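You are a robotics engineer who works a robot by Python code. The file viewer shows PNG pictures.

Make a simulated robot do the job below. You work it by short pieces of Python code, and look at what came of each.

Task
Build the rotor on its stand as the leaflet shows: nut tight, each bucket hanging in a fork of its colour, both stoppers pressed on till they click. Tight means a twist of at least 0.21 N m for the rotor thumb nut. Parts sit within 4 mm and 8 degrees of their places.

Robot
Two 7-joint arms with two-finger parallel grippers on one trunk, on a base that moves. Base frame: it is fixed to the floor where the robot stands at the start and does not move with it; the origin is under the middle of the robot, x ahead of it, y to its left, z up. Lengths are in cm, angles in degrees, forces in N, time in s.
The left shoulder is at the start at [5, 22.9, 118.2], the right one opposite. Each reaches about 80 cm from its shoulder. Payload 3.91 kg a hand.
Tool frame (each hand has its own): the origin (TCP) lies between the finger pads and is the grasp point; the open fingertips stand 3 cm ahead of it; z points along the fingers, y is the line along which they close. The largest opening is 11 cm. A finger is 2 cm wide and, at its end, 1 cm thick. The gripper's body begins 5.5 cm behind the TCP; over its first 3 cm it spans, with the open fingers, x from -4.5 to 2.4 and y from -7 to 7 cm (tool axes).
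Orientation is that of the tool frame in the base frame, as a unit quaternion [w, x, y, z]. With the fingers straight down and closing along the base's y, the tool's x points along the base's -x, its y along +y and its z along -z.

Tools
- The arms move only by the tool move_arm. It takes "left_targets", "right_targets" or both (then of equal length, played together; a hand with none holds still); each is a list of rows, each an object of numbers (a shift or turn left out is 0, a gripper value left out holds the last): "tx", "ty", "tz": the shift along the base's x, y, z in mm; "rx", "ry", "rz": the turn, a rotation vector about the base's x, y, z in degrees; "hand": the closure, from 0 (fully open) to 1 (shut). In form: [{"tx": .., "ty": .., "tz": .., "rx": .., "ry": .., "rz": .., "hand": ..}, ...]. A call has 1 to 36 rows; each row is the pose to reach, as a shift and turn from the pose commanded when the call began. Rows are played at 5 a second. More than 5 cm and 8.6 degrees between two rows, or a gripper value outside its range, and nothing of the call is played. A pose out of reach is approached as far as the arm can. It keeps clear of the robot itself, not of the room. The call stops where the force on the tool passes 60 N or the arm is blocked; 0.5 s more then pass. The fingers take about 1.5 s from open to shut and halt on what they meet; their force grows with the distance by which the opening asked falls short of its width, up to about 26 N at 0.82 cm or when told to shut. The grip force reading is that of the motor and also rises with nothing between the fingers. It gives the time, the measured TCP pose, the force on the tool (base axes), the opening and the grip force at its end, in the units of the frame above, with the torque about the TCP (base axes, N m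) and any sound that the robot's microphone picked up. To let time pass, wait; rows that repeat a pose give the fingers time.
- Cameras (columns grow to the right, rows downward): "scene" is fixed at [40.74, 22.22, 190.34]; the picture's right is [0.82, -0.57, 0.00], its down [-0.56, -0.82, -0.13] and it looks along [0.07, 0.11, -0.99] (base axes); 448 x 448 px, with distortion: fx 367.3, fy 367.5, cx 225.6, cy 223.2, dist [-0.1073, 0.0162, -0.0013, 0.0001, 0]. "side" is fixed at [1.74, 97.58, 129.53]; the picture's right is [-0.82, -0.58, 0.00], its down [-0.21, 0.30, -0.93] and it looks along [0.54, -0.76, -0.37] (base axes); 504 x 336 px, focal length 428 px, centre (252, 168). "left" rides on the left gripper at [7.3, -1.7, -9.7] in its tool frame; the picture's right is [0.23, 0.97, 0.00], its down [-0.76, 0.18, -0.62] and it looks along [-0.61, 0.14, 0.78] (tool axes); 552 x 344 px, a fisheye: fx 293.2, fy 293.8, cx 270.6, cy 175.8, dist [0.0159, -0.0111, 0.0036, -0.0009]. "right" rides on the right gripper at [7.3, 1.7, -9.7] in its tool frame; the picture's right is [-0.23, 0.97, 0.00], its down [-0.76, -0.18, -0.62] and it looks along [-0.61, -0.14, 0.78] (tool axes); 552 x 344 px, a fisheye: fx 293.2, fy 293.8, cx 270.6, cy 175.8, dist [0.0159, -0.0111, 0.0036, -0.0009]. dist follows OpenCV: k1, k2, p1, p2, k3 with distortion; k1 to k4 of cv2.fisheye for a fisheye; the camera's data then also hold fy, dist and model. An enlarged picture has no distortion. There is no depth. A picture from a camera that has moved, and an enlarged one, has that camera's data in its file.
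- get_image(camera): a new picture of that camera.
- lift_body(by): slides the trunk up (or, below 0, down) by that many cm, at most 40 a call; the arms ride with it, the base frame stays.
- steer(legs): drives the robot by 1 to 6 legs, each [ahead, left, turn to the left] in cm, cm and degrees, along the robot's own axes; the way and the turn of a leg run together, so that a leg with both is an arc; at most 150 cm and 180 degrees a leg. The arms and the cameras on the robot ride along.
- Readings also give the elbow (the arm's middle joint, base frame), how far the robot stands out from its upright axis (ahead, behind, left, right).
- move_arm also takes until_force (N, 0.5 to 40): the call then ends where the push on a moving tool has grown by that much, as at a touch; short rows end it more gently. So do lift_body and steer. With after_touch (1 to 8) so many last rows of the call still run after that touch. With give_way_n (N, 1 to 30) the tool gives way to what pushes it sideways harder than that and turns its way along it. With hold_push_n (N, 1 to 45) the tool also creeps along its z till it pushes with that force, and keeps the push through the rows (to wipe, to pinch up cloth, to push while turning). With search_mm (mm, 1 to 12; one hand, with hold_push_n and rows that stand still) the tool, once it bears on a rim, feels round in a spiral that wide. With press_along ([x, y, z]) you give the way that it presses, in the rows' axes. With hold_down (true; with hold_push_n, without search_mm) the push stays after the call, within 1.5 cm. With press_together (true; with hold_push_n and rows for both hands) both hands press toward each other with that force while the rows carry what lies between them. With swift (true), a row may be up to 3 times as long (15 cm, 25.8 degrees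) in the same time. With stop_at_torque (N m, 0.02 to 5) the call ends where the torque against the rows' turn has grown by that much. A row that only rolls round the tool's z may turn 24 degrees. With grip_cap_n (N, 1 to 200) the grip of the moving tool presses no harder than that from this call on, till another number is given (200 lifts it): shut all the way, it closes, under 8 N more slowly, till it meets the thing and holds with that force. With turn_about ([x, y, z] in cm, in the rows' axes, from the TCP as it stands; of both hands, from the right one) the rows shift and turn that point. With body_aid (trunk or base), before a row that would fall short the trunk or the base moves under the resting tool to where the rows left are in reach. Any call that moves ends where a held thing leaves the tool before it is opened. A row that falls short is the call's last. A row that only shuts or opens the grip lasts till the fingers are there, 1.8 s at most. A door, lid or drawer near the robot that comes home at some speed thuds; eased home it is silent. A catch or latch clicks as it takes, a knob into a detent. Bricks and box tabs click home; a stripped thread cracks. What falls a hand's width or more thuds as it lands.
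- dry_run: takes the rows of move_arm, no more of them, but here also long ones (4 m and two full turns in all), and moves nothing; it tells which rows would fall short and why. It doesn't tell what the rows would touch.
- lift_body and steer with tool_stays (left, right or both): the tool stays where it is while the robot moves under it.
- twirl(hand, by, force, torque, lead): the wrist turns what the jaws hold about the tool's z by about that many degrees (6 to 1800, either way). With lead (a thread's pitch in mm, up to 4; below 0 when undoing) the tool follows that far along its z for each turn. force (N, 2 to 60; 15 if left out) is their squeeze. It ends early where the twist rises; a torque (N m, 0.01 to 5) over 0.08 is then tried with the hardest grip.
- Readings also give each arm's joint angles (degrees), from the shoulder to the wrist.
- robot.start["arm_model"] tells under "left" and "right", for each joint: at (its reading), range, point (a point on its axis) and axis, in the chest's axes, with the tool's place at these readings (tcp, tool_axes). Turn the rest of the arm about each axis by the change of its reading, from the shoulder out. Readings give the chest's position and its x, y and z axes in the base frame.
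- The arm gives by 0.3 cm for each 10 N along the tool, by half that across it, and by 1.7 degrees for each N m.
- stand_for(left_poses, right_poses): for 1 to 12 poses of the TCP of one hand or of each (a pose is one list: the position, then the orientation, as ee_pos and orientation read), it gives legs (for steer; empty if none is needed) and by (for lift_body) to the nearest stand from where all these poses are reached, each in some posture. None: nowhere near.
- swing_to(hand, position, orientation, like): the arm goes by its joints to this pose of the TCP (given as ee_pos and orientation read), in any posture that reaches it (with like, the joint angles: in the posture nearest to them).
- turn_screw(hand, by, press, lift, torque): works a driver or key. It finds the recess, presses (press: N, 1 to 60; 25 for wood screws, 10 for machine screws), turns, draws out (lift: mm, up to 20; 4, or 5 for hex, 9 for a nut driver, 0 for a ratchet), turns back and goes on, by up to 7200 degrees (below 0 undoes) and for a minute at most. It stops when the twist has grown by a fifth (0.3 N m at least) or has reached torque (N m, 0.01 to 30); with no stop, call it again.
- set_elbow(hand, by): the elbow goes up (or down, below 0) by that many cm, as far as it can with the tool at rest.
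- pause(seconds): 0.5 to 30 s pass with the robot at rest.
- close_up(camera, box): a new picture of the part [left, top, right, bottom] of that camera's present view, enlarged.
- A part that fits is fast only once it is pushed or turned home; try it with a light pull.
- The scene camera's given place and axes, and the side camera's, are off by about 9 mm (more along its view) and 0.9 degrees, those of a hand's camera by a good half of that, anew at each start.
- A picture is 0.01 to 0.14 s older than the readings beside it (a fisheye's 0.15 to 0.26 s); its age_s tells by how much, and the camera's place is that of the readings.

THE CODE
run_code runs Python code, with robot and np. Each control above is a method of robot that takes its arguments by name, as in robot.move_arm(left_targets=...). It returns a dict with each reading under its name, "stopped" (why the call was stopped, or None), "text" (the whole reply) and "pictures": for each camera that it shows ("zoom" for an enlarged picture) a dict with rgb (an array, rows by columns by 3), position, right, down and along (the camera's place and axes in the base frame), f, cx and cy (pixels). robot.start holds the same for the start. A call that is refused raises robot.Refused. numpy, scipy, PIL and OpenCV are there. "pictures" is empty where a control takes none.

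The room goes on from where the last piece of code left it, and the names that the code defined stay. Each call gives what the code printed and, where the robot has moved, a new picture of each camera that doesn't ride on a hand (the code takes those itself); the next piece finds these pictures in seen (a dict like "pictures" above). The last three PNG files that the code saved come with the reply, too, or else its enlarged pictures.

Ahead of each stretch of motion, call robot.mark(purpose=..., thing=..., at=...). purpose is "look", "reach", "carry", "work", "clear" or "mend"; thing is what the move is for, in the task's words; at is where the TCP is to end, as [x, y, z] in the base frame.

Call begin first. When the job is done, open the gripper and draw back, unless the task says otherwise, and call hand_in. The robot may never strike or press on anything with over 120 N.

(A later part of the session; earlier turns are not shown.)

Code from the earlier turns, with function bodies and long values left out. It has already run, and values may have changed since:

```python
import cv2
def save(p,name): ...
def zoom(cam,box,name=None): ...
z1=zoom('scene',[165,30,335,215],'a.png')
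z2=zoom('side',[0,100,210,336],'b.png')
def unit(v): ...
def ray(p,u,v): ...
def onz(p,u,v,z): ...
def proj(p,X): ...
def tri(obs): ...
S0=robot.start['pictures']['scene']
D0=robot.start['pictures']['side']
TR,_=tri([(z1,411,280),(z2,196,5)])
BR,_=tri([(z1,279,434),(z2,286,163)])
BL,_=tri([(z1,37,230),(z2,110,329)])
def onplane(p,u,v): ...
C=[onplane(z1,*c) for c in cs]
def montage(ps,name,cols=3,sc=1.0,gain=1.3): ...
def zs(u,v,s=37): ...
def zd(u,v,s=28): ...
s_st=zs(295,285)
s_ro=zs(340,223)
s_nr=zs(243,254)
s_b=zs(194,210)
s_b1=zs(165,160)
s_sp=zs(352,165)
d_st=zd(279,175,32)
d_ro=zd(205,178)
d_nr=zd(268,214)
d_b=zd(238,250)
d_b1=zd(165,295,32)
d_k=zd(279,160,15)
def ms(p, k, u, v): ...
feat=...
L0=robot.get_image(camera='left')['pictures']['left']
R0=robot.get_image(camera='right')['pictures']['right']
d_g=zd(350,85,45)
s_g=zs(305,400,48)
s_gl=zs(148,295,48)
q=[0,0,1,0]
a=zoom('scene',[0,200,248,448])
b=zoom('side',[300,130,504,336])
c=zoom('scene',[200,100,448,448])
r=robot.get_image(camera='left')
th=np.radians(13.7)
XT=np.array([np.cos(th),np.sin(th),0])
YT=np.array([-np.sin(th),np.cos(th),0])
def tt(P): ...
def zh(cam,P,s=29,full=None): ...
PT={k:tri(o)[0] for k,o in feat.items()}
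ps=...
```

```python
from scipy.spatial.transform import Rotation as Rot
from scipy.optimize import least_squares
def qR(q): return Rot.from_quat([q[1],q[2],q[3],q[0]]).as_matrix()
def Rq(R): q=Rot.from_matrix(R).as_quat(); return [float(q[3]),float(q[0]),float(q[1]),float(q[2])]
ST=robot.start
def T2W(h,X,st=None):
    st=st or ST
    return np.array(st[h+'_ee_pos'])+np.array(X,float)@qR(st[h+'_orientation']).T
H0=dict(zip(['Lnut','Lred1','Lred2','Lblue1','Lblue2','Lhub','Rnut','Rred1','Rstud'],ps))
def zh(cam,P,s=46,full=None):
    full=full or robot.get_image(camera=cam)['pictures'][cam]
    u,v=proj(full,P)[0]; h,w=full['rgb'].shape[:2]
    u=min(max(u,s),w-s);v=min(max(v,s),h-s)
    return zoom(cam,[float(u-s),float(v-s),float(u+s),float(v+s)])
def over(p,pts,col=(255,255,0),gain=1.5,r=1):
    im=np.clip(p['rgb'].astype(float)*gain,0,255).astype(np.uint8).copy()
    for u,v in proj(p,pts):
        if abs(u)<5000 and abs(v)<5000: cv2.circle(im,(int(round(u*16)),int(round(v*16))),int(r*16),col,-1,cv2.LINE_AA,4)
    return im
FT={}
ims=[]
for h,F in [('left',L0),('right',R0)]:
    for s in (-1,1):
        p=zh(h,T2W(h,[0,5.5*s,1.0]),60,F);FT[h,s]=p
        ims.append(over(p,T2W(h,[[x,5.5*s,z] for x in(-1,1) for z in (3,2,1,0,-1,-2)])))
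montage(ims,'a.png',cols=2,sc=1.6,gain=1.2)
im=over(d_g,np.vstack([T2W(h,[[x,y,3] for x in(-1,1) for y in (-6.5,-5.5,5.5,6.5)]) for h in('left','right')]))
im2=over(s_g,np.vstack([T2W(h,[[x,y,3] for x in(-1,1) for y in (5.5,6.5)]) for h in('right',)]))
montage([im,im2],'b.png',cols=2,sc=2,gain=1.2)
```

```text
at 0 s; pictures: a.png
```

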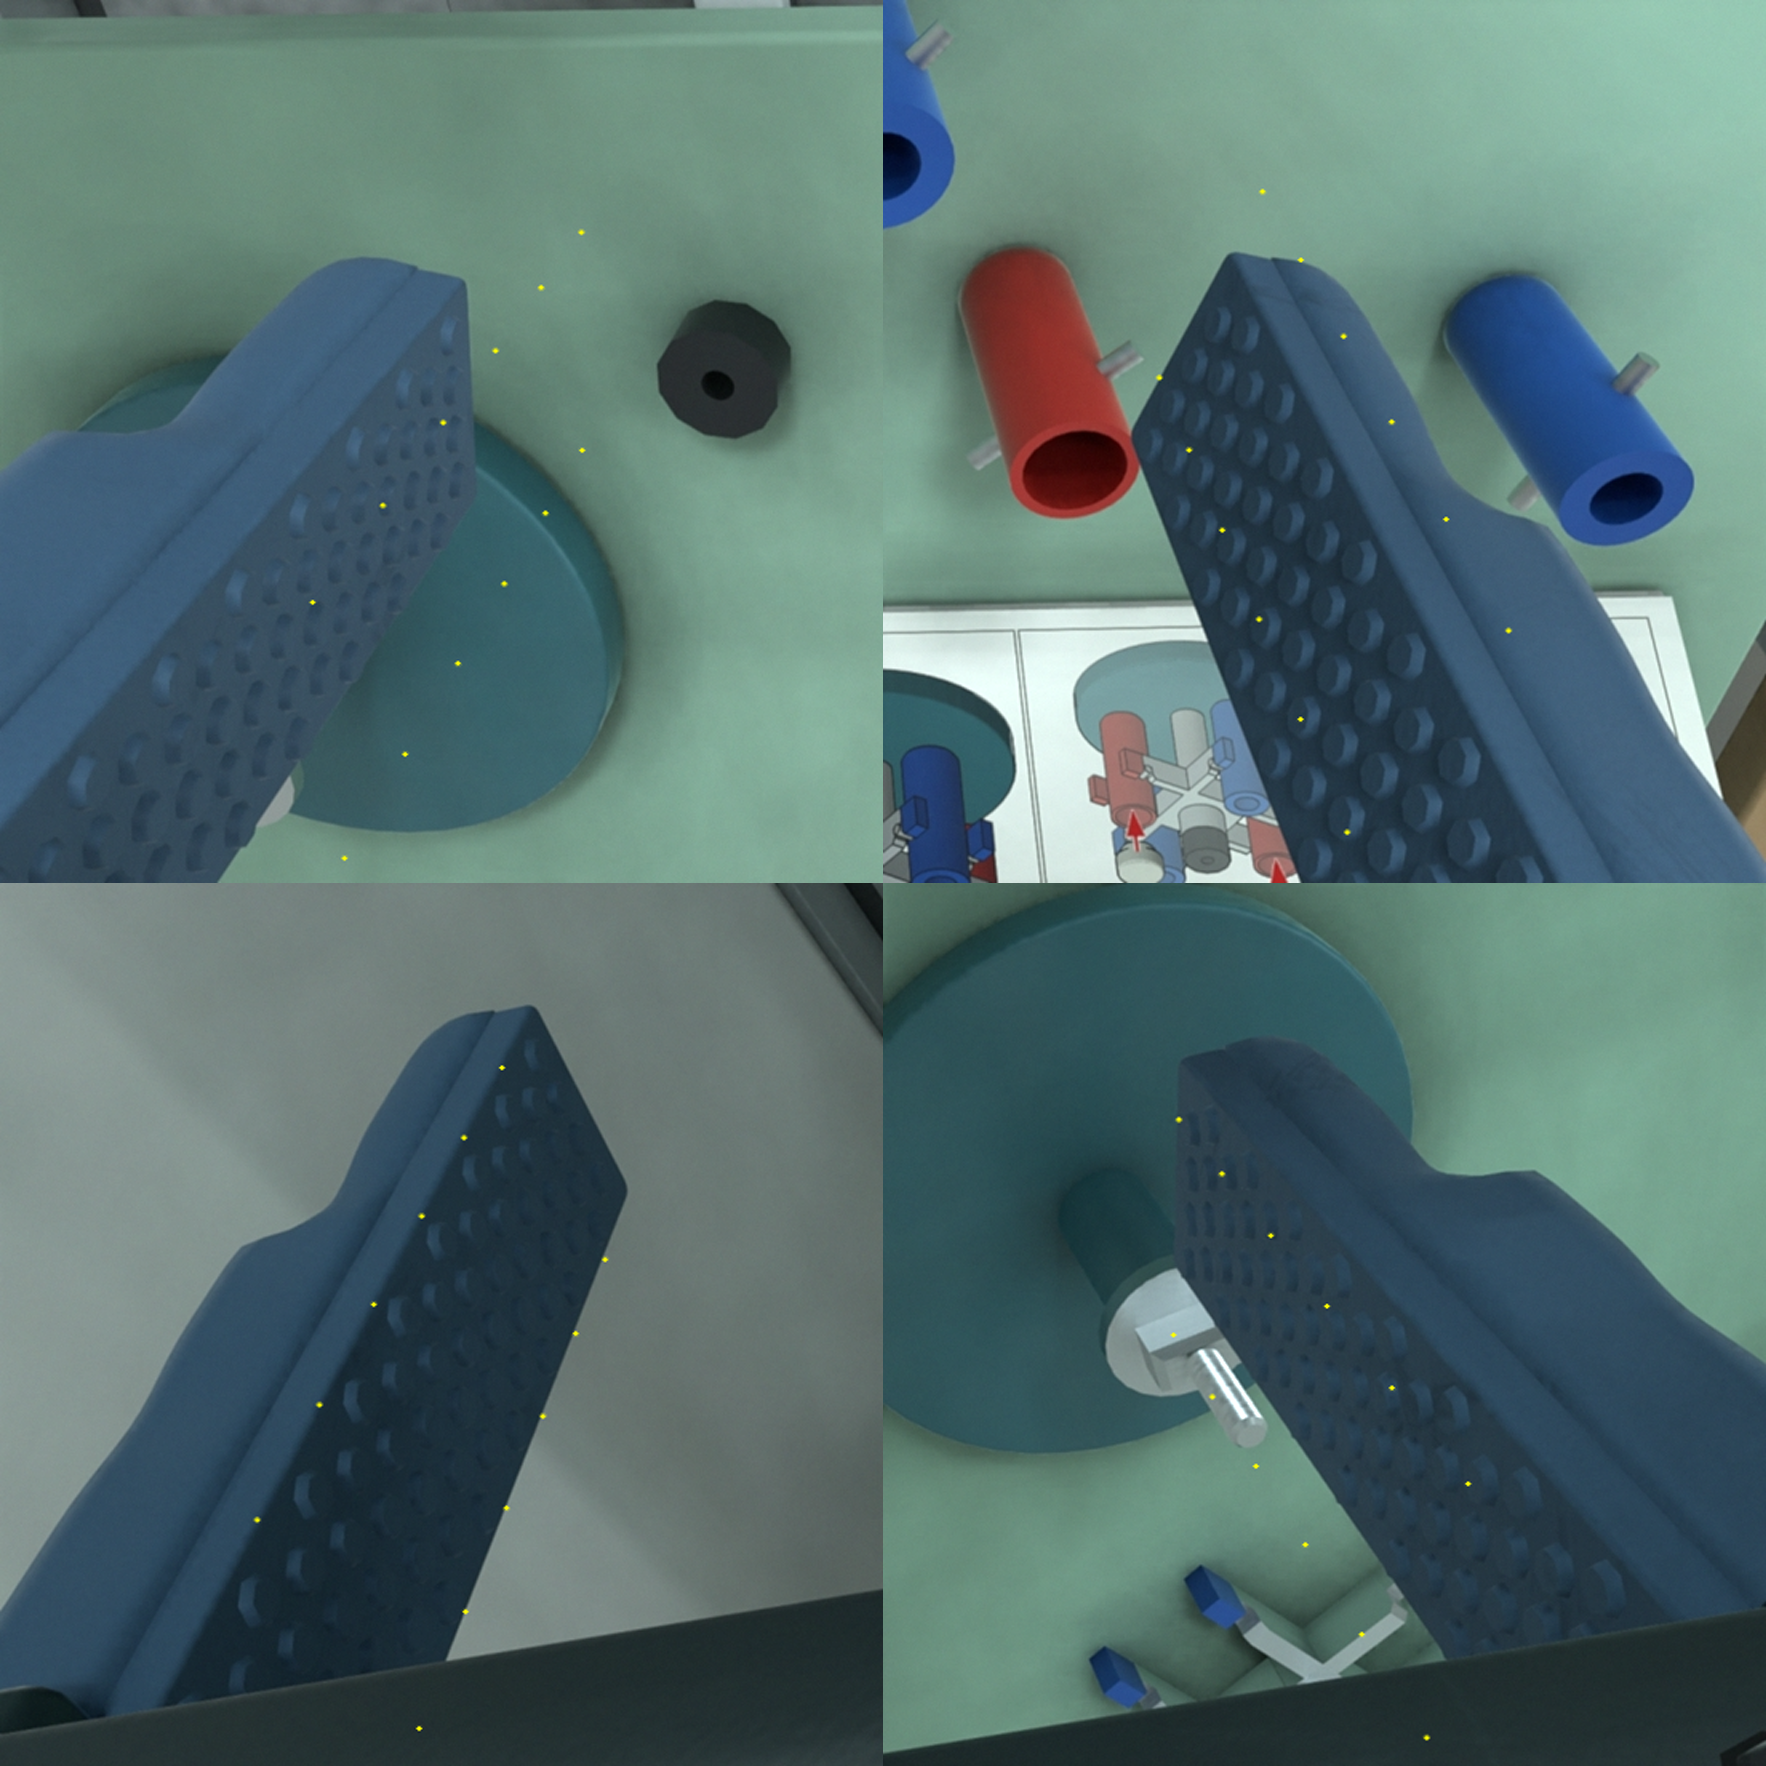

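View /workdir/runs/start0/b.png

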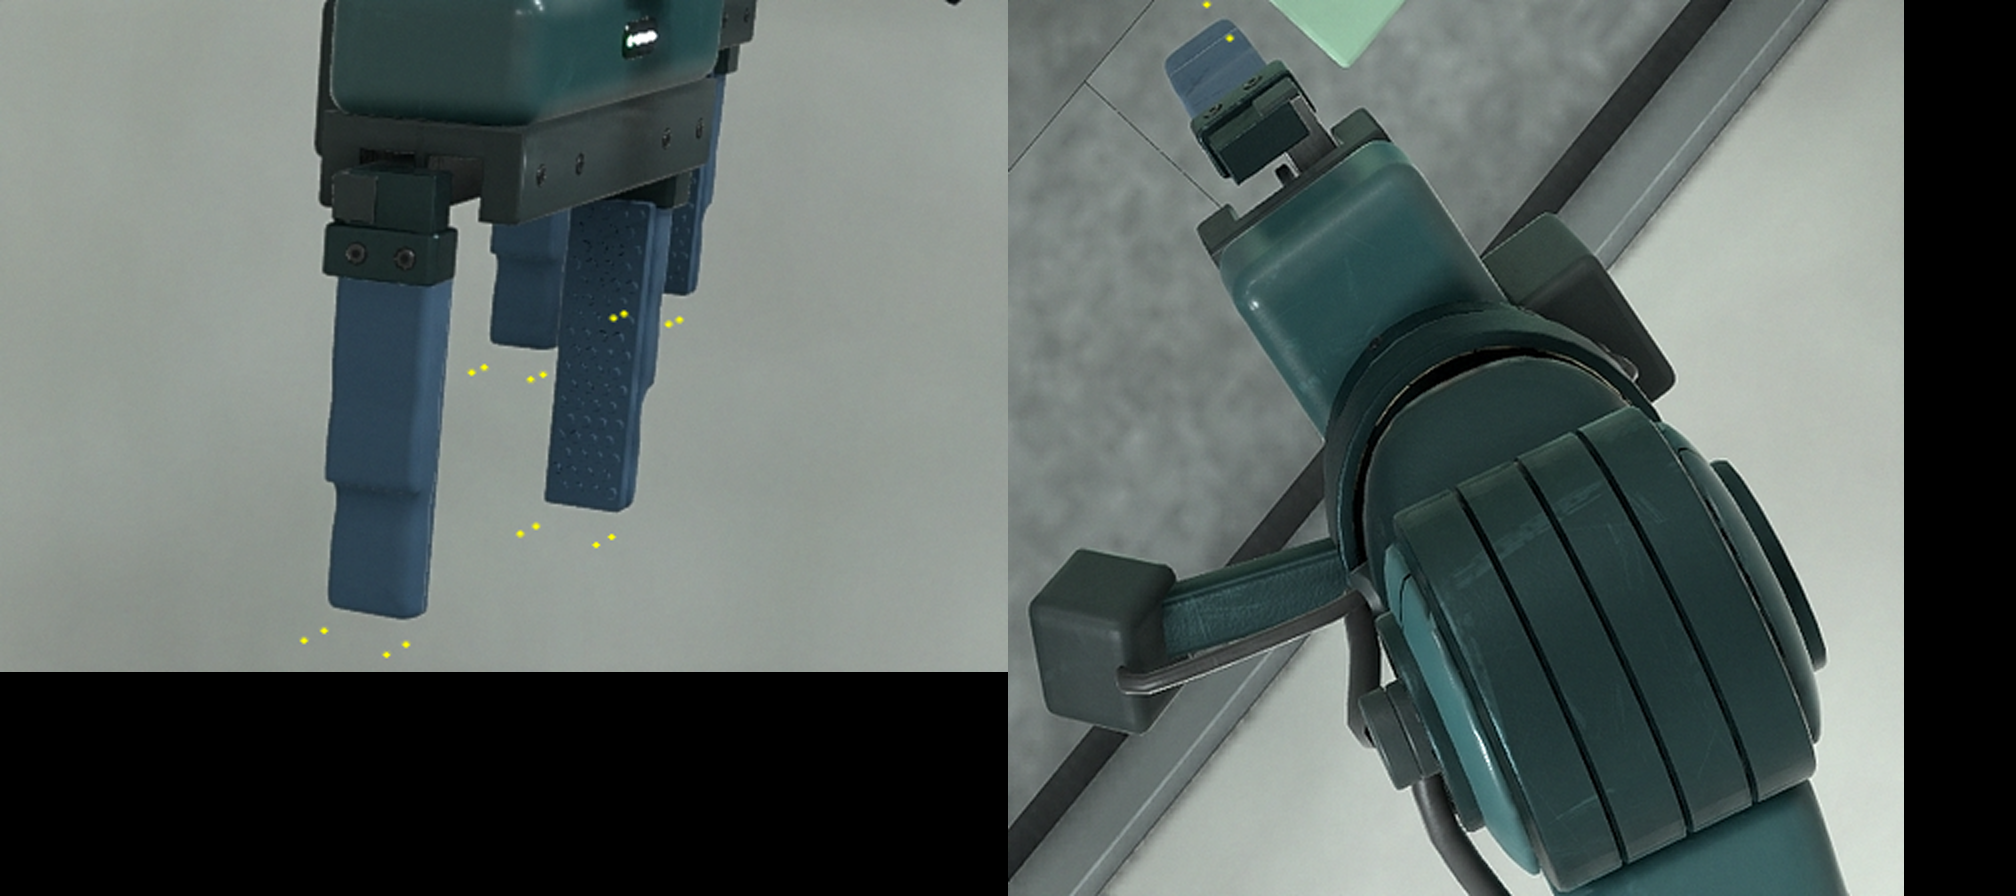

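```python
from scipy.ndimage import map_coordinates, gaussian_filter
def Rc(p):
    M=np.stack([p['right'],p['down'],p['along']],1);U,_,V=np.linalg.svd(M);return U@V
def rv(v): return Rot.from_rotvec(np.radians(v)).as_matrix()
def vr(R): return np.degrees(Rot.from_matrix(R).as_rotvec())
def circ(C,r,n=72,R=np.eye(3),a0=0,a1=360):
    a=np.radians(np.linspace(a0,a1,n,endpoint=False));return np.array(C)+r*np.stack([np.cos(a),np.sin(a),0*a],1)@R.T
def edge_search(img,uv,nrm,w):
    s=np.arange(-w,w+.01,.25);P=uv[:,None]+s[None,:,None]*nrm[:,None]
    I=np.stack([map_coordinates(img[...,c],[P[...,1],P[...,0]],order=1,mode='nearest') for c in range(3)],-1)
    g=np.linalg.norm(np.gradient(gaussian_filter(I,(0,2.5,0)),axis=1),axis=2)
    k=g.argmax(1);return uv+s[k][:,None]*nrm,g.max(1),(k>1)&(k<len(s)-2)
def fitc(p,u,v,z,r,arc=(0,360),ws=(5,3,2),fixr=False):
    img=gaussian_filter(p['rgb'].astype(float),(.6,.6,0));x=np.r_[onz(p,u,v,z)[:2],r]
    f=lambda x,dr=0:proj(p,circ([x[0],x[1],z],x[2]+dr,a0=arc[0],a1=arc[1]))
    for w in ws:
        uv=f(x);t=proj(p,circ([x[0],x[1],z],x[2],a0=arc[0]+.1,a1=arc[1]+.1))-uv;t/=np.linalg.norm(t,axis=1)[:,None];nr=np.c_[t[:,1],-t[:,0]]
        e,g,ok=edge_search(img,uv,nr,w)
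        s=least_squares(lambda y:np.r_[((f(y)-e)*nr).sum(1)[ok],(y[2]-r)*(1e3 if fixr else 0)],x,loss='soft_l1',f_scale=.3);x=s.x
    c=proj(p,[x[0],x[1],z])[0]
    return c,x,float(np.median(abs(s.fun)))
MN={'left':(np.array([7.3,-1.7,-9.7]),qR(ST['left_orientation']).T@Rc(L0)),'right':(np.array([7.3,1.7,-9.7]),qR(ST['right_orientation']).T@Rc(R0))}
SHOT={}  # (hand,id)->(pos,R)
def addshot(h,i,st,p=None):
    P=np.array(st[h+'_ee_pos'],float);R=qR(st[h+'_orientation'])
    if p is not None:
        R2=Rc(p)@MN[h][1].T;P2=p['position']-R2@MN[h][0]
        print(h,i,'cam-tcp',P2-P,vr(R2@R.T))
        P=(P+P2)/2;R=rv(vr(R2@R.T)/2)@R
    SHOT[h,i]=(P,R)
addshot('left',0,ST,L0);addshot('right',0,ST,R0)
OBS=[] # cam, shot, normalised xy, sigma(rad), target
def addobs(cam,i,p,u,v,tg,s=.6): OBS.append((cam,i,np.array([(u-p['cx'])/p['f'],(v-p['cy'])/p['f']]),s/p['f'],tg))
rad=dict(hub=1.5,nut=.34,red1=1.15,red2=1.15,blue1=.75,blue2=.75)
def addc(cam,i,p,u,v,k,r=None,z=None,s=.5,**kw):
    c,x,e=fitc(p,u,v,z or PT[k][2],r or rad[k],**kw);print(cam,k,np.round(c-[u,v],1),'r',round(x[2],3),'e',round(e,2));addobs(cam,i,p,*c,k,s)
for k,o in feat.items():
    for cam,(p,u,v) in zip(['scene','side'],o):
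        if k=='stud': addobs(cam,0,p,u,v,k,1.2)
        else: addc(cam,0,p,u,v,k,r=.4 if (k=='hub' and cam=='side') else None)
hp=[(267.5,333.5),(797,314),(1316,310),(208,884),(749,850),(1390,836),(183.5,1440.5),(752,1412),(1318,1382)]
for j,((nm,p),(u,v)) in enumerate(zip(H0.items(),hp)):
    cam={'L':'left','R':'right'}[nm[0]];k=nm[1:];u-=j%3*552;v-=j//3*552
    if k=='stud': addobs(cam,0,p,u,v,k,1.5)
    else: addc(cam,0,p,u,v,k,r=.4 if k=='hub' else None)
# more common points
ex=[zs(99,180),zs(295,350),zs(274,200),zs(175,122),zd(345,182),zd(198,214),zd(80,308),
 zoom('left',[10,45,102,137]),zoom('left',[440,35,532,127]),zoom('left',[385,165,477,257]),zoom('right',[200,15,292,107]),zoom('right',[460,0,552,92]),zoom('right',[310,45,430,165])]
montage(ex[:7],'a.png',cols=4);montage(ex[7:],'b.png',cols=3)
```

```text
left 0 cam-tcp [-0.11 -0.13 -0.05] [-0. -0. -0.]
right 0 cam-tcp [-0.04 -0.22 -0.22] [-0. -0.  0.]
scene hub [-0.1  0. ] r 1.58 e 0.01
side hub [-0.3  0.2] r 0.441 e 0.01
scene nut [-0.9 -0.2] r 0.382 e 0.26
side nut [-0.3 -0.3] r 0.416 e 0.01
scene red1 [-0.3  0.2] r 1.281 e 0.0
side red1 [-0.4 -0.1] r 1.273 e 0.02
scene red2 [-0.6 -0. ] r 1.285 e 0.01
side red2 [-0.5 -0.2] r 1.273 e 0.01
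scene blue1 [-0.2  0.1] r 0.866 e 0.01
side blue1 [-0.4 -0.1] r 0.857 e 0.02
scene blue2 [-0.2 -0.1] r 0.866 e 0.0
side blue2 [-0.3 -0.5] r 0.856 e 0.03
left nut [-0.1  0.3] r 0.422 e 0.01
left red1 [-0.3  0.8] r 1.277 e 0.03
left red2 [-0.4  0.9] r 1.279 e 0.02
left blue1 [-0.4  0.6] r 0.86 e 0.04
left blue2 [-0.8  0.5] r 0.857 e 0.02
left hub [-0.3  0.1] r 0.457 e 0.0
right nut [-0.1 -0.4] r 0.402 e 0.0
right red1 [-1.1  1.7] r 1.196 e 0.02
at 0 s; pictures: b.png
```

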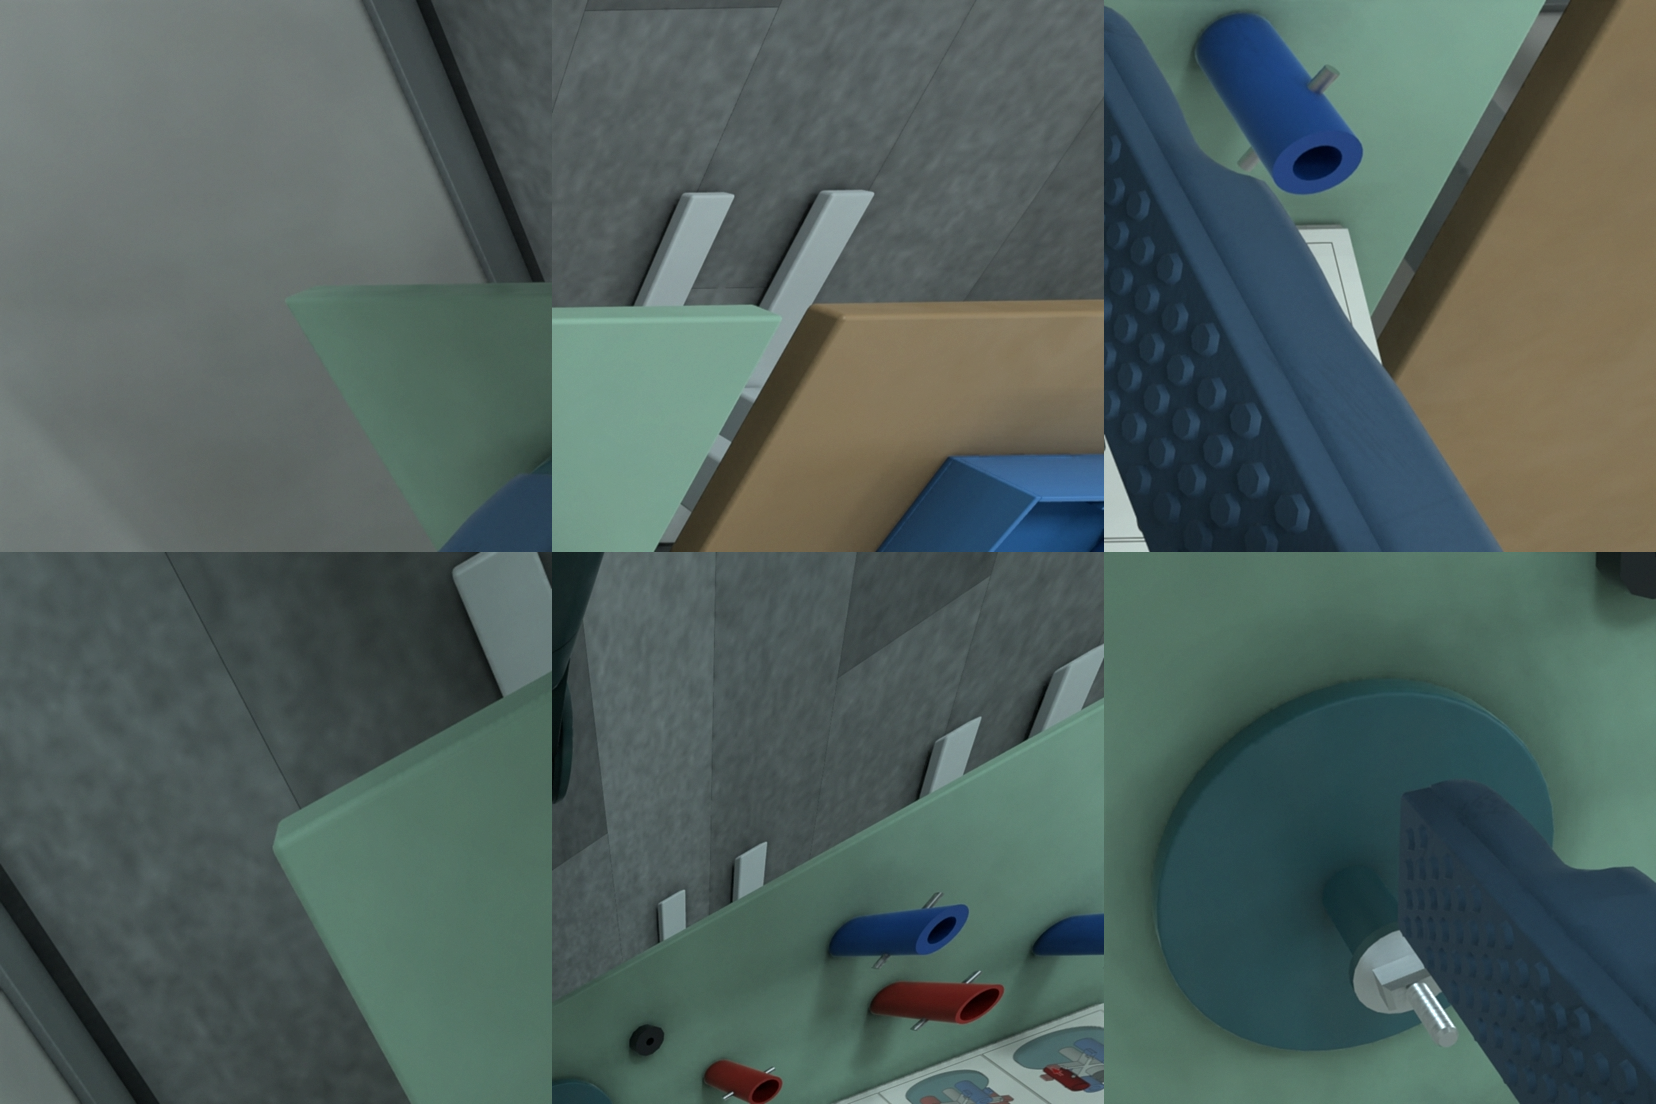

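View /workdir/runs/start0/a.png

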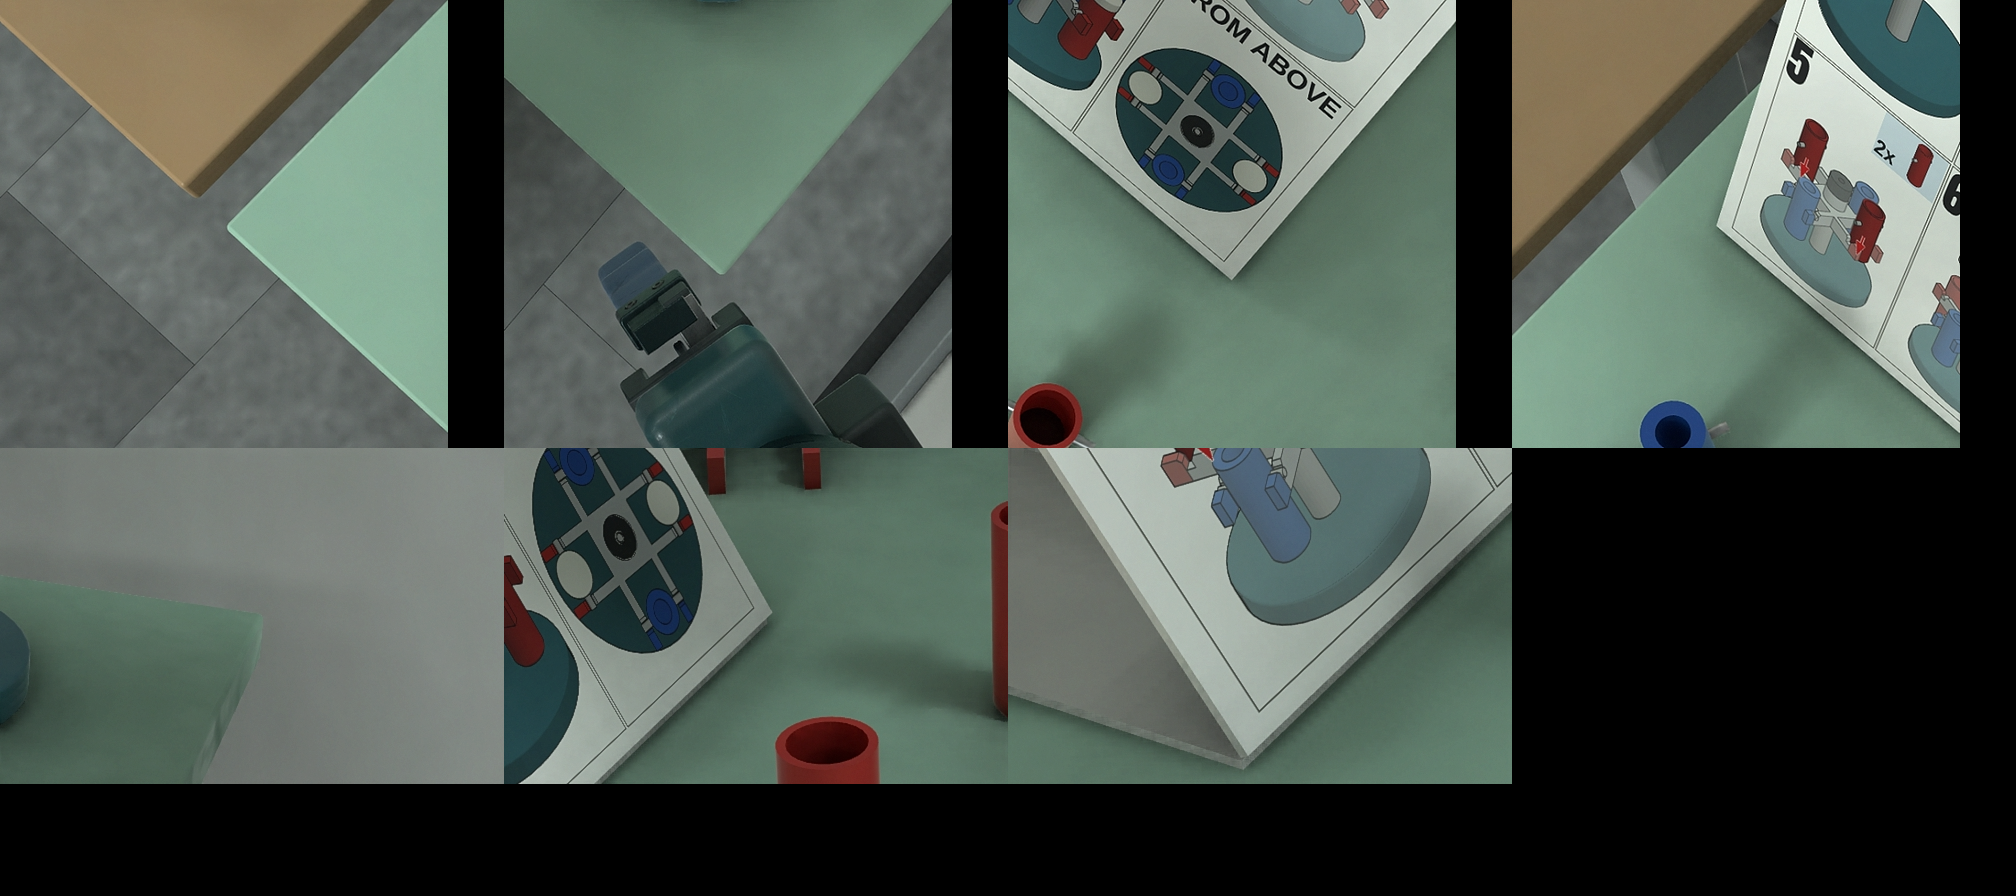

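```python
def edge_search(img,uv,nrm,w):
    s=np.arange(-w,w+.01,.25);P=uv[:,None]+s[None,:,None]*nrm[:,None]
    def smp(o): Q=P+o*nrm[:,None];return np.stack([map_coordinates(img[...,c],[Q[...,1],Q[...,0]],order=1,mode='nearest') for c in range(3)],-1)
    g=np.linalg.norm(smp(1.)+smp(.5)-smp(-.5)-smp(-1.),axis=2)
    k=g.argmax(1);ok=(k>0)&(k<len(s)-1);kk=np.clip(k,1,len(s)-2);i=np.arange(len(k))
    a,b,c=g[i,kk-1],g[i,kk],g[i,kk+1];d=np.clip(.5*(a-c)/np.minimum(a-2*b+c,-1e-9),-1,1)
    h,wd=img.shape[:2];ok&=(uv[:,0]>w)&(uv[:,0]<wd-w)&(uv[:,1]>w)&(uv[:,1]<h-w)
    return uv+(s[kk]+.25*d)[:,None]*nrm,g.max(1),ok
OBS=[];rad=dict(hub=.44,nut=.41,red1=1.275,red2=1.275,blue1=.86,blue2=.86)
for k,o in feat.items():
    for cam,(p,u,v) in zip(['scene','side'],o):
        if k=='stud': addobs(cam,0,p,u,v,k,1.5)
        else: addc(cam,0,p,u,v,k,r=1.55 if (k in('hub','nut') and cam=='scene') else None,s=.4)
for j,((nm,p),(u,v)) in enumerate(zip(H0.items(),hp)):
    cam={'L':'left','R':'right'}[nm[0]];k=nm[1:];u-=j%3*552;v-=j//3*552
    if k=='stud': addobs(cam,0,p,u,v,k,1.5)
    else: addc(cam,0,p,u,v,k,s=.4)
addc('right',0,ex[11],942-552,929-552,'blue1');addc('right',0,ex[11],981-552,1003-552,'red2')
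for cam,p,u,v,k,s in [('scene',ex[0],226,228,'tFL',2),('scene',ex[1],722-504,275,'tFR',2),('side',ex[4],263,616-448,'tFR',2.5),('left',ex[7],285,301,'tFR',3),('left',ex[8],783-552,318,'tFL',3),('right',ex[10],272,848-552,'tFR',3),
 ('scene',ex[2],1230.5-1008,260.5,'lBR',.7),('side',ex[5],753.5-504,608.5-448,'lBR',.7),('left',H0['Lred1'],811.5-552,464.5,'lBR',.8),('right',H0['Rred1'],624-552,1560-1104,'lBR',2),
 ('scene',ex[3],1732-1512,225.5,'lBL',.7),('side',ex[6],1259.5-1008,711-448,'lBL',.7),('left',ex[9],1333.5-1104,242.5,'lBL',1),
 ('scene',ex[2],1197.5-1008,131,'lC',.8),('side',ex[5],619.5-504,537-448,'lC',.8),('right',H0['Rred1'],769-552,1601.5-1104,'lC',1),
 ('scene',z1,411,280,'lTR',1.5),('side',z2,196,5,'lTR',1.5)]: addobs(cam,0,p,u,v,k,s)
def f16(j,u,v): return ((u-j%2*883+.5)/1.6-.5,(v-j//2*883+.5)/1.6-.5)
for j,(h,s,c1,c2,e1,e2) in enumerate([('left',-1,(467,279),(476,495),(0,825),(218,882)),('left',1,(1229,251),(1130,432),(1590,882),(1308,882)),('right',-1,(535,1003),(629,1190),(150,1710),(446,1660)),('right',1,(1179,1058),(1176,1268),(1712,1615),(1447,1658))]):
    p=FT[h,s]
    addobs(h,0,p,*f16(j,*c1),('tip',h,0,1,s),1.5);addobs(h,0,p,*f16(j,*c2),('tip',h,0,-1,s),2)
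    addobs(h,0,p,*f16(j,*e1),('edge',h,0,1,s),5);addobs(h,0,p,*f16(j,*e2),('edge',h,0,-1,s),3)
for (u,v,tg) in [(544,501,('tip','left',0,-1,-1)),(621,513,('tip','left',0,1,-1)),(427,612,('tip','left',0,1,1)),(688,295,('tip','right',0,1,-1))]: addobs('side',0,d_g,(u+.5)/2-.5,(v+.5)/2-.5,tg,1.3)
PT.update(tFL=np.array([24.3,67.3,81.4]),tFR=np.array([43.2,-9.8,81.4]),lBR=BR,lBL=BL,lC=BR+[2,5,5],lTR=TR)
CAL={c:np.zeros(6) for c in ['scene','side','left','right']};SE={};FG=np.array([1.,5.5])
FIX={'scene':(S0['position'],Rc(S0)),'side':(D0['position'],Rc(D0))}
def toolpose(h,i,SE=SE):
    P,R=SHOT[h,i];e=SE.get((h,i),np.zeros(6));return P+e[:3],rv(e[3:])@R
def campose(cam,i,CAL=CAL,SE=SE,tp=None):
    if cam in FIX: P,R=FIX[cam]
    else:
        P,R=tp or toolpose(cam,i,SE);P=P+R@MN[cam][0];R=R@MN[cam][1]
    e=CAL[cam];return P+R@e[:3],R@rv(e[3:])
def cal(p,cam,i=None,tp=None):
    P,R=campose(cam,i,tp=tp);q=dict(p);q.update(position=P,right=R[:,0],down=R[:,1],along=R[:,2]);return q
EXTRA=[lambda X:[(X[k][2]-X['red1'][2])/.01 for k in('red2','blue1','blue2')]+[(X['tFL'][2]-X['tFR'][2])/.05,(X['lBL'][2]-X['lBR'][2])/.02]]
def solve(show=True):
    names=sorted({o[4] for o in OBS if isinstance(o[4],str)});sh=list(SHOT);cams=list(CAL)
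    def unpack(x):
        C={c:x[6*j:6*j+6] for j,c in enumerate(cams)};o=24
        E={s:x[o+6*j:o+6*j+6] for j,s in enumerate(sh)};o+=6*len(sh)
        return C,E,{n:x[o+3*j:o+3*j+3] for j,n in enumerate(names)},x[-2:]
    def res(x):
        C,E,X,fg=unpack(x);r=[];cp={};tp={s:toolpose(*s,E) for s in sh}
        for cam,i,xy,s,tg in OBS:
            if (cam,i) not in cp: cp[cam,i]=campose(cam,i,C,E)
            P,R=cp[cam,i]
            def pr(W): c=(W-P)@R;return c[:2]/c[2]
            if isinstance(tg,str): r+=list((pr(X[tg])-xy)/s)
            else:
                Pt,Rt=tp[tg[1],tg[2]]
                if tg[0]=='tool': r+=list((pr(Pt+Rt@np.array(tg[3]))-xy)/s);continue
                a=pr(Pt+Rt@[tg[3]*fg[0],tg[4]*fg[1],3])
                if tg[0]=='tip': r+=list((a-xy)/s)
                else:
                    b=pr(Pt+Rt@[tg[3]*fg[0],tg[4]*fg[1],-1]);t=unit(b-a);r+=[(t[0]*(xy-a)[1]-t[1]*(xy-a)[0])/s,0]
        for c in cams: r+=list(C[c]/(np.r_[.9,.9,1.5,.9,.9,.9]*(1 if c in FIX else .55)))
        for s in sh: r+=list(E[s]/np.r_[.08,.08,.08,.1,.1,.1])
        r+=[(fg[0]-1)/.03,(fg[1]-5.5)/.03]
        for f in EXTRA: r+=list(f(X))
        return np.array(r)
    x0=np.concatenate([CAL[c] for c in cams]+[SE.get(s,np.zeros(6)) for s in sh]+[PT[n] for n in names]+[FG])
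    s=least_squares(res,x0,loss='soft_l1',f_scale=2,x_scale='jac',max_nfev=40);C,E,X,fg=unpack(s.x)
    CAL.update(C);SE.update(E);PT.update(X);FG[:]=fg
    sd=unpack(np.sqrt(np.diag(np.linalg.inv(s.jac.T@s.jac))))
    if show:
        print('cost',s.cost,len(s.fun)-len(x0),'fg',fg)
        for c in cams: print(c,C[c],sd[0][c])
        for k in sh: print(k,E[k])
        for n in names: print(n,X[n],sd[2][n])
        for j,o in enumerate(OBS):
            if np.abs(s.fun[2*j:2*j+2]).max()>2.5: print('big',o[0],o[1],o[4],s.fun[2*j:2*j+2])
solve()
```

```text
scene hub [-0.1 -0. ] r 1.58 e 0.08
side hub [-0.3  0.1] r 0.441 e 0.05
scene nut [ 0.3 -0.1] r 1.565 e 0.27
side nut [-0.3 -0.3] r 0.415 e 0.06
scene red1 [-0.3  0.2] r 1.28 e 0.07
side red1 [-0.4 -0.1] r 1.273 e 0.07
scene red2 [-0.6  0. ] r 1.285 e 0.05
side red2 [-0.4 -0.2] r 1.273 e 0.08
scene blue1 [-0.2  0.1] r 0.866 e 0.05
side blue1 [-0.4 -0.1] r 0.858 e 0.06
scene blue2 [-0.2 -0.1] r 0.866 e 0.06
side blue2 [-0.3 -0.5] r 0.856 e 0.06
left nut [-0.1  0.3] r 0.422 e 0.07
left red1 [-0.3  0.8] r 1.277 e 0.11
left red2 [-0.4  0.9] r 1.279 e 0.09
left blue1 [-0.4  0.6] r 0.86 e 0.1
left blue2 [-0.8  0.5] r 0.858 e 0.06
left hub [-0.3  0.1] r 0.455 e 0.04
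right nut [-0.1 -0.3] r 0.402 e 0.05
right red1 [2.9 1.1] r 1.338 e 0.47
right blue1 [-0.9  1.1] r 0.797 e 0.06
right red2 [-2.2  1.5] r 1.19 e 0.11
cost 52.8518499513235 92 fg [0.97 5.52]
scene [ 0.03 -1.03  1.83 -0.14  0.84 -0.38] [0.34 0.27 0.26 0.15 0.2  0.11]
side [-0.09  0.13  1.11 -0.42 -0.03 -0.16] [0.2  0.11 0.34 0.06 0.12 0.1 ]
left [ 0.48 -0.49  0.72  0.67 -0.17  0.1 ] [0.04 0.04 0.06 0.14 0.13 0.09]
right [-0.45  0.58 -0.16  0.35  0.25  0.22] [0.04 0.04 0.07 0.15 0.14 0.09]
('left', 0) [-0.04 -0.02  0.01 -0.06 -0.03  0.01]
('right', 0) [ 0.03  0.02 -0.01  0.01 -0.02 -0.05]
blue1 [41.37 37.67 88.  ] [0.09 0.11 0.12]
blue2 [46.28 58.93 87.99] [0.12 0.18 0.12]
hub [78.98 14.66 83.58] [0.2  0.11 0.16]
lBL [55.2  68.95 81.14] [0.16 0.22 0.15]
lBR [65.36 30.3  81.12] [0.16 0.11 0.15]
lC [66.82 35.82 86.02] [0.16 0.13 0.14]
lTR [ 79.77  33.21 106.13] [0.26 0.19 0.28]
nut [46.52 18.38 81.81] [0.1  0.07 0.13]
red1 [52.85 28.46 88.  ] [0.11 0.09 0.12]
red2 [48.51 45.14 87.99] [0.11 0.13 0.12]
stud [56.94  7.7  92.91] [0.12 0.08 0.11]
tFL [26.12 66.81 79.88] [0.16 0.25 0.2 ]
tFR [ 45.01 -10.22  79.87] [0.13 0.13 0.19]
big right 0 red1 [-5.01 -0.33]
big scene 0 lBR [-9.05 -0.12]
big left 0 ('edge', 'left', 0, 1, 1) [-3.06  0.  ]
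big right 0 ('edge', 'right', 0, 1, 1) [-3.06  0.  ]
at 0 s; pictures: none, as the robot has not moved
```

```python
OBS=[o for o in OBS if not((o[0]=='right' and o[4]=='red1') or (o[0]=='scene' and o[4]=='lBR'))]
solve(False)
def cs_(p): return cal(p,'scene')
def cd_(p): return cal(p,'side')
def T2(a,b): return tri([(cs_(a[0]),)+a[1:],(cd_(b[0]),)+b[1:]])
# rotor and stand
for nm,p,u,v,z,r in [('collar',*ms(s_st,0,320,297),88.5,1.7),('base',*ms(s_st,0,284,292),81.7,7.7),('hubo',*ms(s_ro,1,887.5,287),PT['hub'][2],1.58),('red1',*ms(s_nr,2,1458.5,117),88,1.58),('blue1',*ms(s_b,3,263.5,1012.5),88,1.58),('st2',*ms(s_sp,5,1635,965),81.8,1.58)]:
    print(nm,fitc(cs_(p),u,v,z,r,ws=(6,3,2)))
def zat(p,u,v,xy):
    d=ray(p,u,v);o=p['position'];t=((np.array(xy[:2])-o[:2])@d[:2])/(d[:2]@d[:2]);return o+t*d
st=PT['stud']
for nm,(p,u,v) in dict(top=ms(d_k,5,1639,470),keytop=ms(d_k,5,1635.5,634),collarL=ms(d_k,5,1534,708),collarR=ms(d_k,5,1732,712),postbot=ms(d_st,0,321.5,295)).items(): print(nm,zat(cd_(p),u,v,st))
# pins
pins={'red1':(s_nr,2,(1390,94),(1519,158),(d_nr,2,1441,210),0),'red2':(s_b,3,(248,746),(391,742),(d_b,3,145,688),0),'blue1':(s_b,3,(197,1032.5),(341,1012),(d_b,3,587,640),0),'blue2':(s_b1,4,(813,900),(938,842),(d_b1,4,1049,668),0)}
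PA={}
for k,(p,j,a,b,d,_) in pins.items():
    X,res=T2(ms(p,j,*a),ms(*d));A=onz(*ms(cs_(p),j,*a),X[2]);B=onz(*ms(cs_(p),j,*b),X[2])
    PA[k]=np.degrees(np.arctan2(*(B-A)[1::-1]))
    print(k,X,np.round(res,2),'len',np.linalg.norm(A-B),'mid',(A+B)/2-PT[k],'ang',PA[k],np.degrees(np.arctan2(*(PT[k]-X)[1::-1])))
def rect(p,C,half,ang=0,n=900,grid=1.,gain=1.4):
    g=(np.arange(n)-(n-1)/2)*2*half/n;R=rv([0,0,ang]);U,V=np.meshgrid(g,-g)
    X=np.array(C)+np.stack([U,V,0*U],-1).reshape(-1,3)@R.T
    uv=proj(p,X).reshape(n,n,2).astype(np.float32)
    im=np.clip(cv2.remap(p['rgb'],uv[...,0],uv[...,1],cv2.INTER_CUBIC)*gain,0,255).astype(np.uint8)
    k=int(half/grid)
    for i in range(-k,k+1):
        for j in range(-k,k+1): cv2.circle(im,(int(round((n-1)/2+i*grid*n/2/half)),int(round((n-1)/2+j*grid*n/2/half))),2 if i*j==0 else 1,(255,255,0),-1)
    return im
montage([rect(cs_(s_ro),[*PT['hub'][:2],81.9],9,-46),rect(cs_(s_st),[*st[:2],89.6],3,-77,grid=.5,gain=1.7)],'a.png',cols=2,gain=1)
```

```text
collar (array([245.49, 227.93]), array([57.05,  7.7 ,  1.79]), 0.08945243932413112)
base (array([216.27, 222.77]), array([57.06,  7.66,  7.98]), 0.22703203507657127)
hubo (array([234.77, 220.64]), array([79.14, 14.65,  1.59]), 0.07010896366307977)
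red1 (array([226.11,  90.16]), array([52.95, 28.46,  1.59]), 0.05441025075865835)
blue1 (array([202.44, 331.13]), array([41.43, 37.69,  1.59]), 0.06291260989232719)
st2 (array([361.88, 294.28]), array([97.  , 19.95,  1.62]), 0.11269626188391635)
top [57.02  7.7  92.9 ]
keytop [57.01  7.69 89.8 ]
collarL [58.52  8.65 88.34]
collarR [55.49  6.8  88.36]
postbot [57.01  7.69 81.88]
red1 [51.7  30.7  85.34] [0.02 0.02] len 5.2096915251616425 mid [ 0.01 -0.04 -2.57] ang -60.658801375751366 -60.71378141406532
red2 [46.38 46.59 85.33] [0.01 0.01] len 5.235419211037164 mid [ 0.01 -0.01 -2.58] ang -32.35385925828211 -32.053192716797284
blue1 [39.07 38.82 85.32] [0.02 0.02] len 5.247022729038234 mid [-0.02 -0.04 -2.59] ang -25.897933361053003 -25.278364902548677
blue2 [43.77 59.38 85.31] [0. 0.] len 5.171385378859299 mid [-0.03 -0.02 -2.6 ] ang -8.068273362759708 -7.61626229173436
at 0 s; pictures: a.png
```

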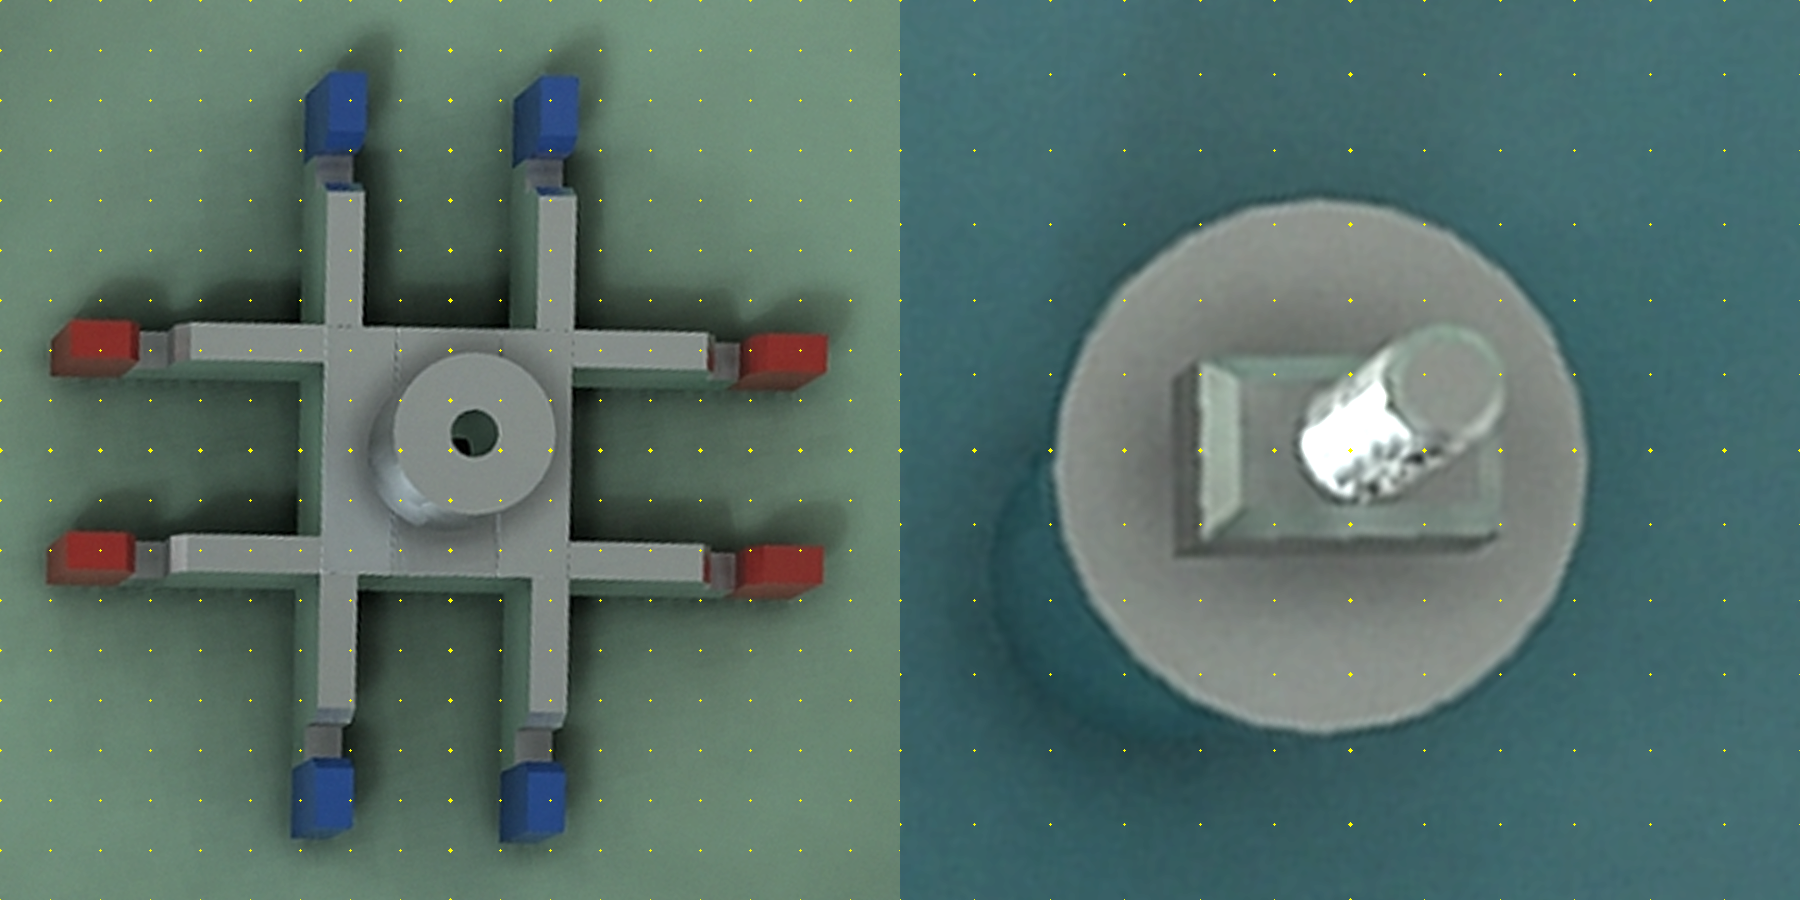

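```python
Sc=cs_(S0);Dc=cd_(D0)
print('knees',tri([(Sc,175,332),(Dc,452,314)]),tri([(Sc,213,392),(Dc,447,303)]))
for z in(100,115,130): print(z,onz(Sc,183,440,z),onz(Sc,172,415,z),onz(Sc,150,402,z))
print('thigh',[ (lambda d,o:o+d*(12-o[1])/d[1])(ray(Dc,u,v),Dc['position']) for u,v in[(503,272),(470,290)]])
def Rt(psi,tilt=0,az=0): # yaw psi; fingers leaning by tilt toward azimuth az
    return rv(-tilt*np.array([-np.sin(np.radians(az)),np.cos(np.radians(az)),0]))@rv([0,0,psi])@np.diag([-1.,1,-1])
PT['st2']=np.array([97,19.95,81.8]);PT['st1']=onz(*ms(cs_(s_sp),5,1275,771),81.8)
for k in PT: print(k,PT[k],tt(PT[k]))
def pose(tip,R,d=2.4): return [float(a) for a in np.array(tip)-R[:,2]*d]+Rq(R)
rp=[pose([79.1,14.65,80.9],Rt(-47)),pose([57,7.7,96],Rt(-77)),pose([46.6,18.4,80.9],Rt(-90)),pose([97,19.95,81.3],Rt(-150,40,30)),pose([*PT['st1'][:2],81.3],Rt(-130,40,50))]
lp=[pose([46.3,58.9,87],Rt(82)),pose([41.4,37.7,87],Rt(64)),pose([62.7,9,99],Rt(13)),pose([58.4,2,99],Rt(103))]
print(robot.stand_for(right_poses=rp)['text']);print(robot.stand_for(right_poses=rp,left_poses=lp+lp[:1])['text'])
g=[[x,y,z] for x in (10,15) for y in range(-14,15,2) for z in (80,120)]
a=zoom('scene',[100,308,240,448]);montage([over(cs_(a),g,gain=2)],'a.png',cols=1,sc=2,gain=1)
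```

```text
knees (array([13.8 , 13.93, 65.6 ]), [np.float64(4.318920345514148), np.float64(4.318920345514156)]) (array([ 14.11, -12.17,  50.47]), [np.float64(0.47350141442975274), np.float64(0.47350141442975885)])
100 [ 12.    -4.87 100.  ] [ 13.16   1.46 100.  ] [ 10.53   6.86 100.  ]
115 [ 16.97  -0.15 115.  ] [ 17.94   5.12 115.  ] [ 15.76   9.61 115.  ]
130 [ 21.95   4.58 130.  ] [ 22.72   8.77 130.  ] [ 20.98  12.35 130.  ]
thigh [array([ 2.74, 12.  , 79.45]), array([ 7.5 , 12.  , 73.05])]
stud [57.02  7.7  92.89] [57.22 -6.02 92.89]
hub [79.14 14.65 83.52] [80.36 -4.51 83.52]
nut [46.59 18.38 81.74] [49.62  6.82 81.74]
red1 [52.96 28.46 87.91] [58.19 15.11 87.91]
red2 [48.59 45.2  87.91] [57.92 32.41 87.91]
blue1 [41.43 37.7  87.92] [49.18 26.82 87.92]
blue2 [46.35 59.04 87.91] [59.01 46.38 87.91]
tFL [26.14 66.93 79.8 ] [41.25 58.84 79.8 ]
tFR [ 45.1  -10.29  79.79] [ 41.38 -20.68  79.79]
lBR [65.43 30.36 81.06] [70.76 14.   81.06]
lBL [55.28 69.1  81.07] [70.08 54.04 81.07]
lC [66.94 35.87 85.97] [73.54 18.99 85.97]
lTR [ 79.94  33.22 106.12] [ 85.53  13.34 106.12]
st2 [97.   19.95 81.8 ] [98.97 -3.59 81.8 ]
st1 [89.7 34.6 81.8] [95.34 12.37 81.8 ]
legs: [[15.0, 7.5, 0.0], [0.0, 0.0, 60.0]]
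by: -30.0
legs: None
by: None
at 0 s; pictures: scene, side, a.png
```

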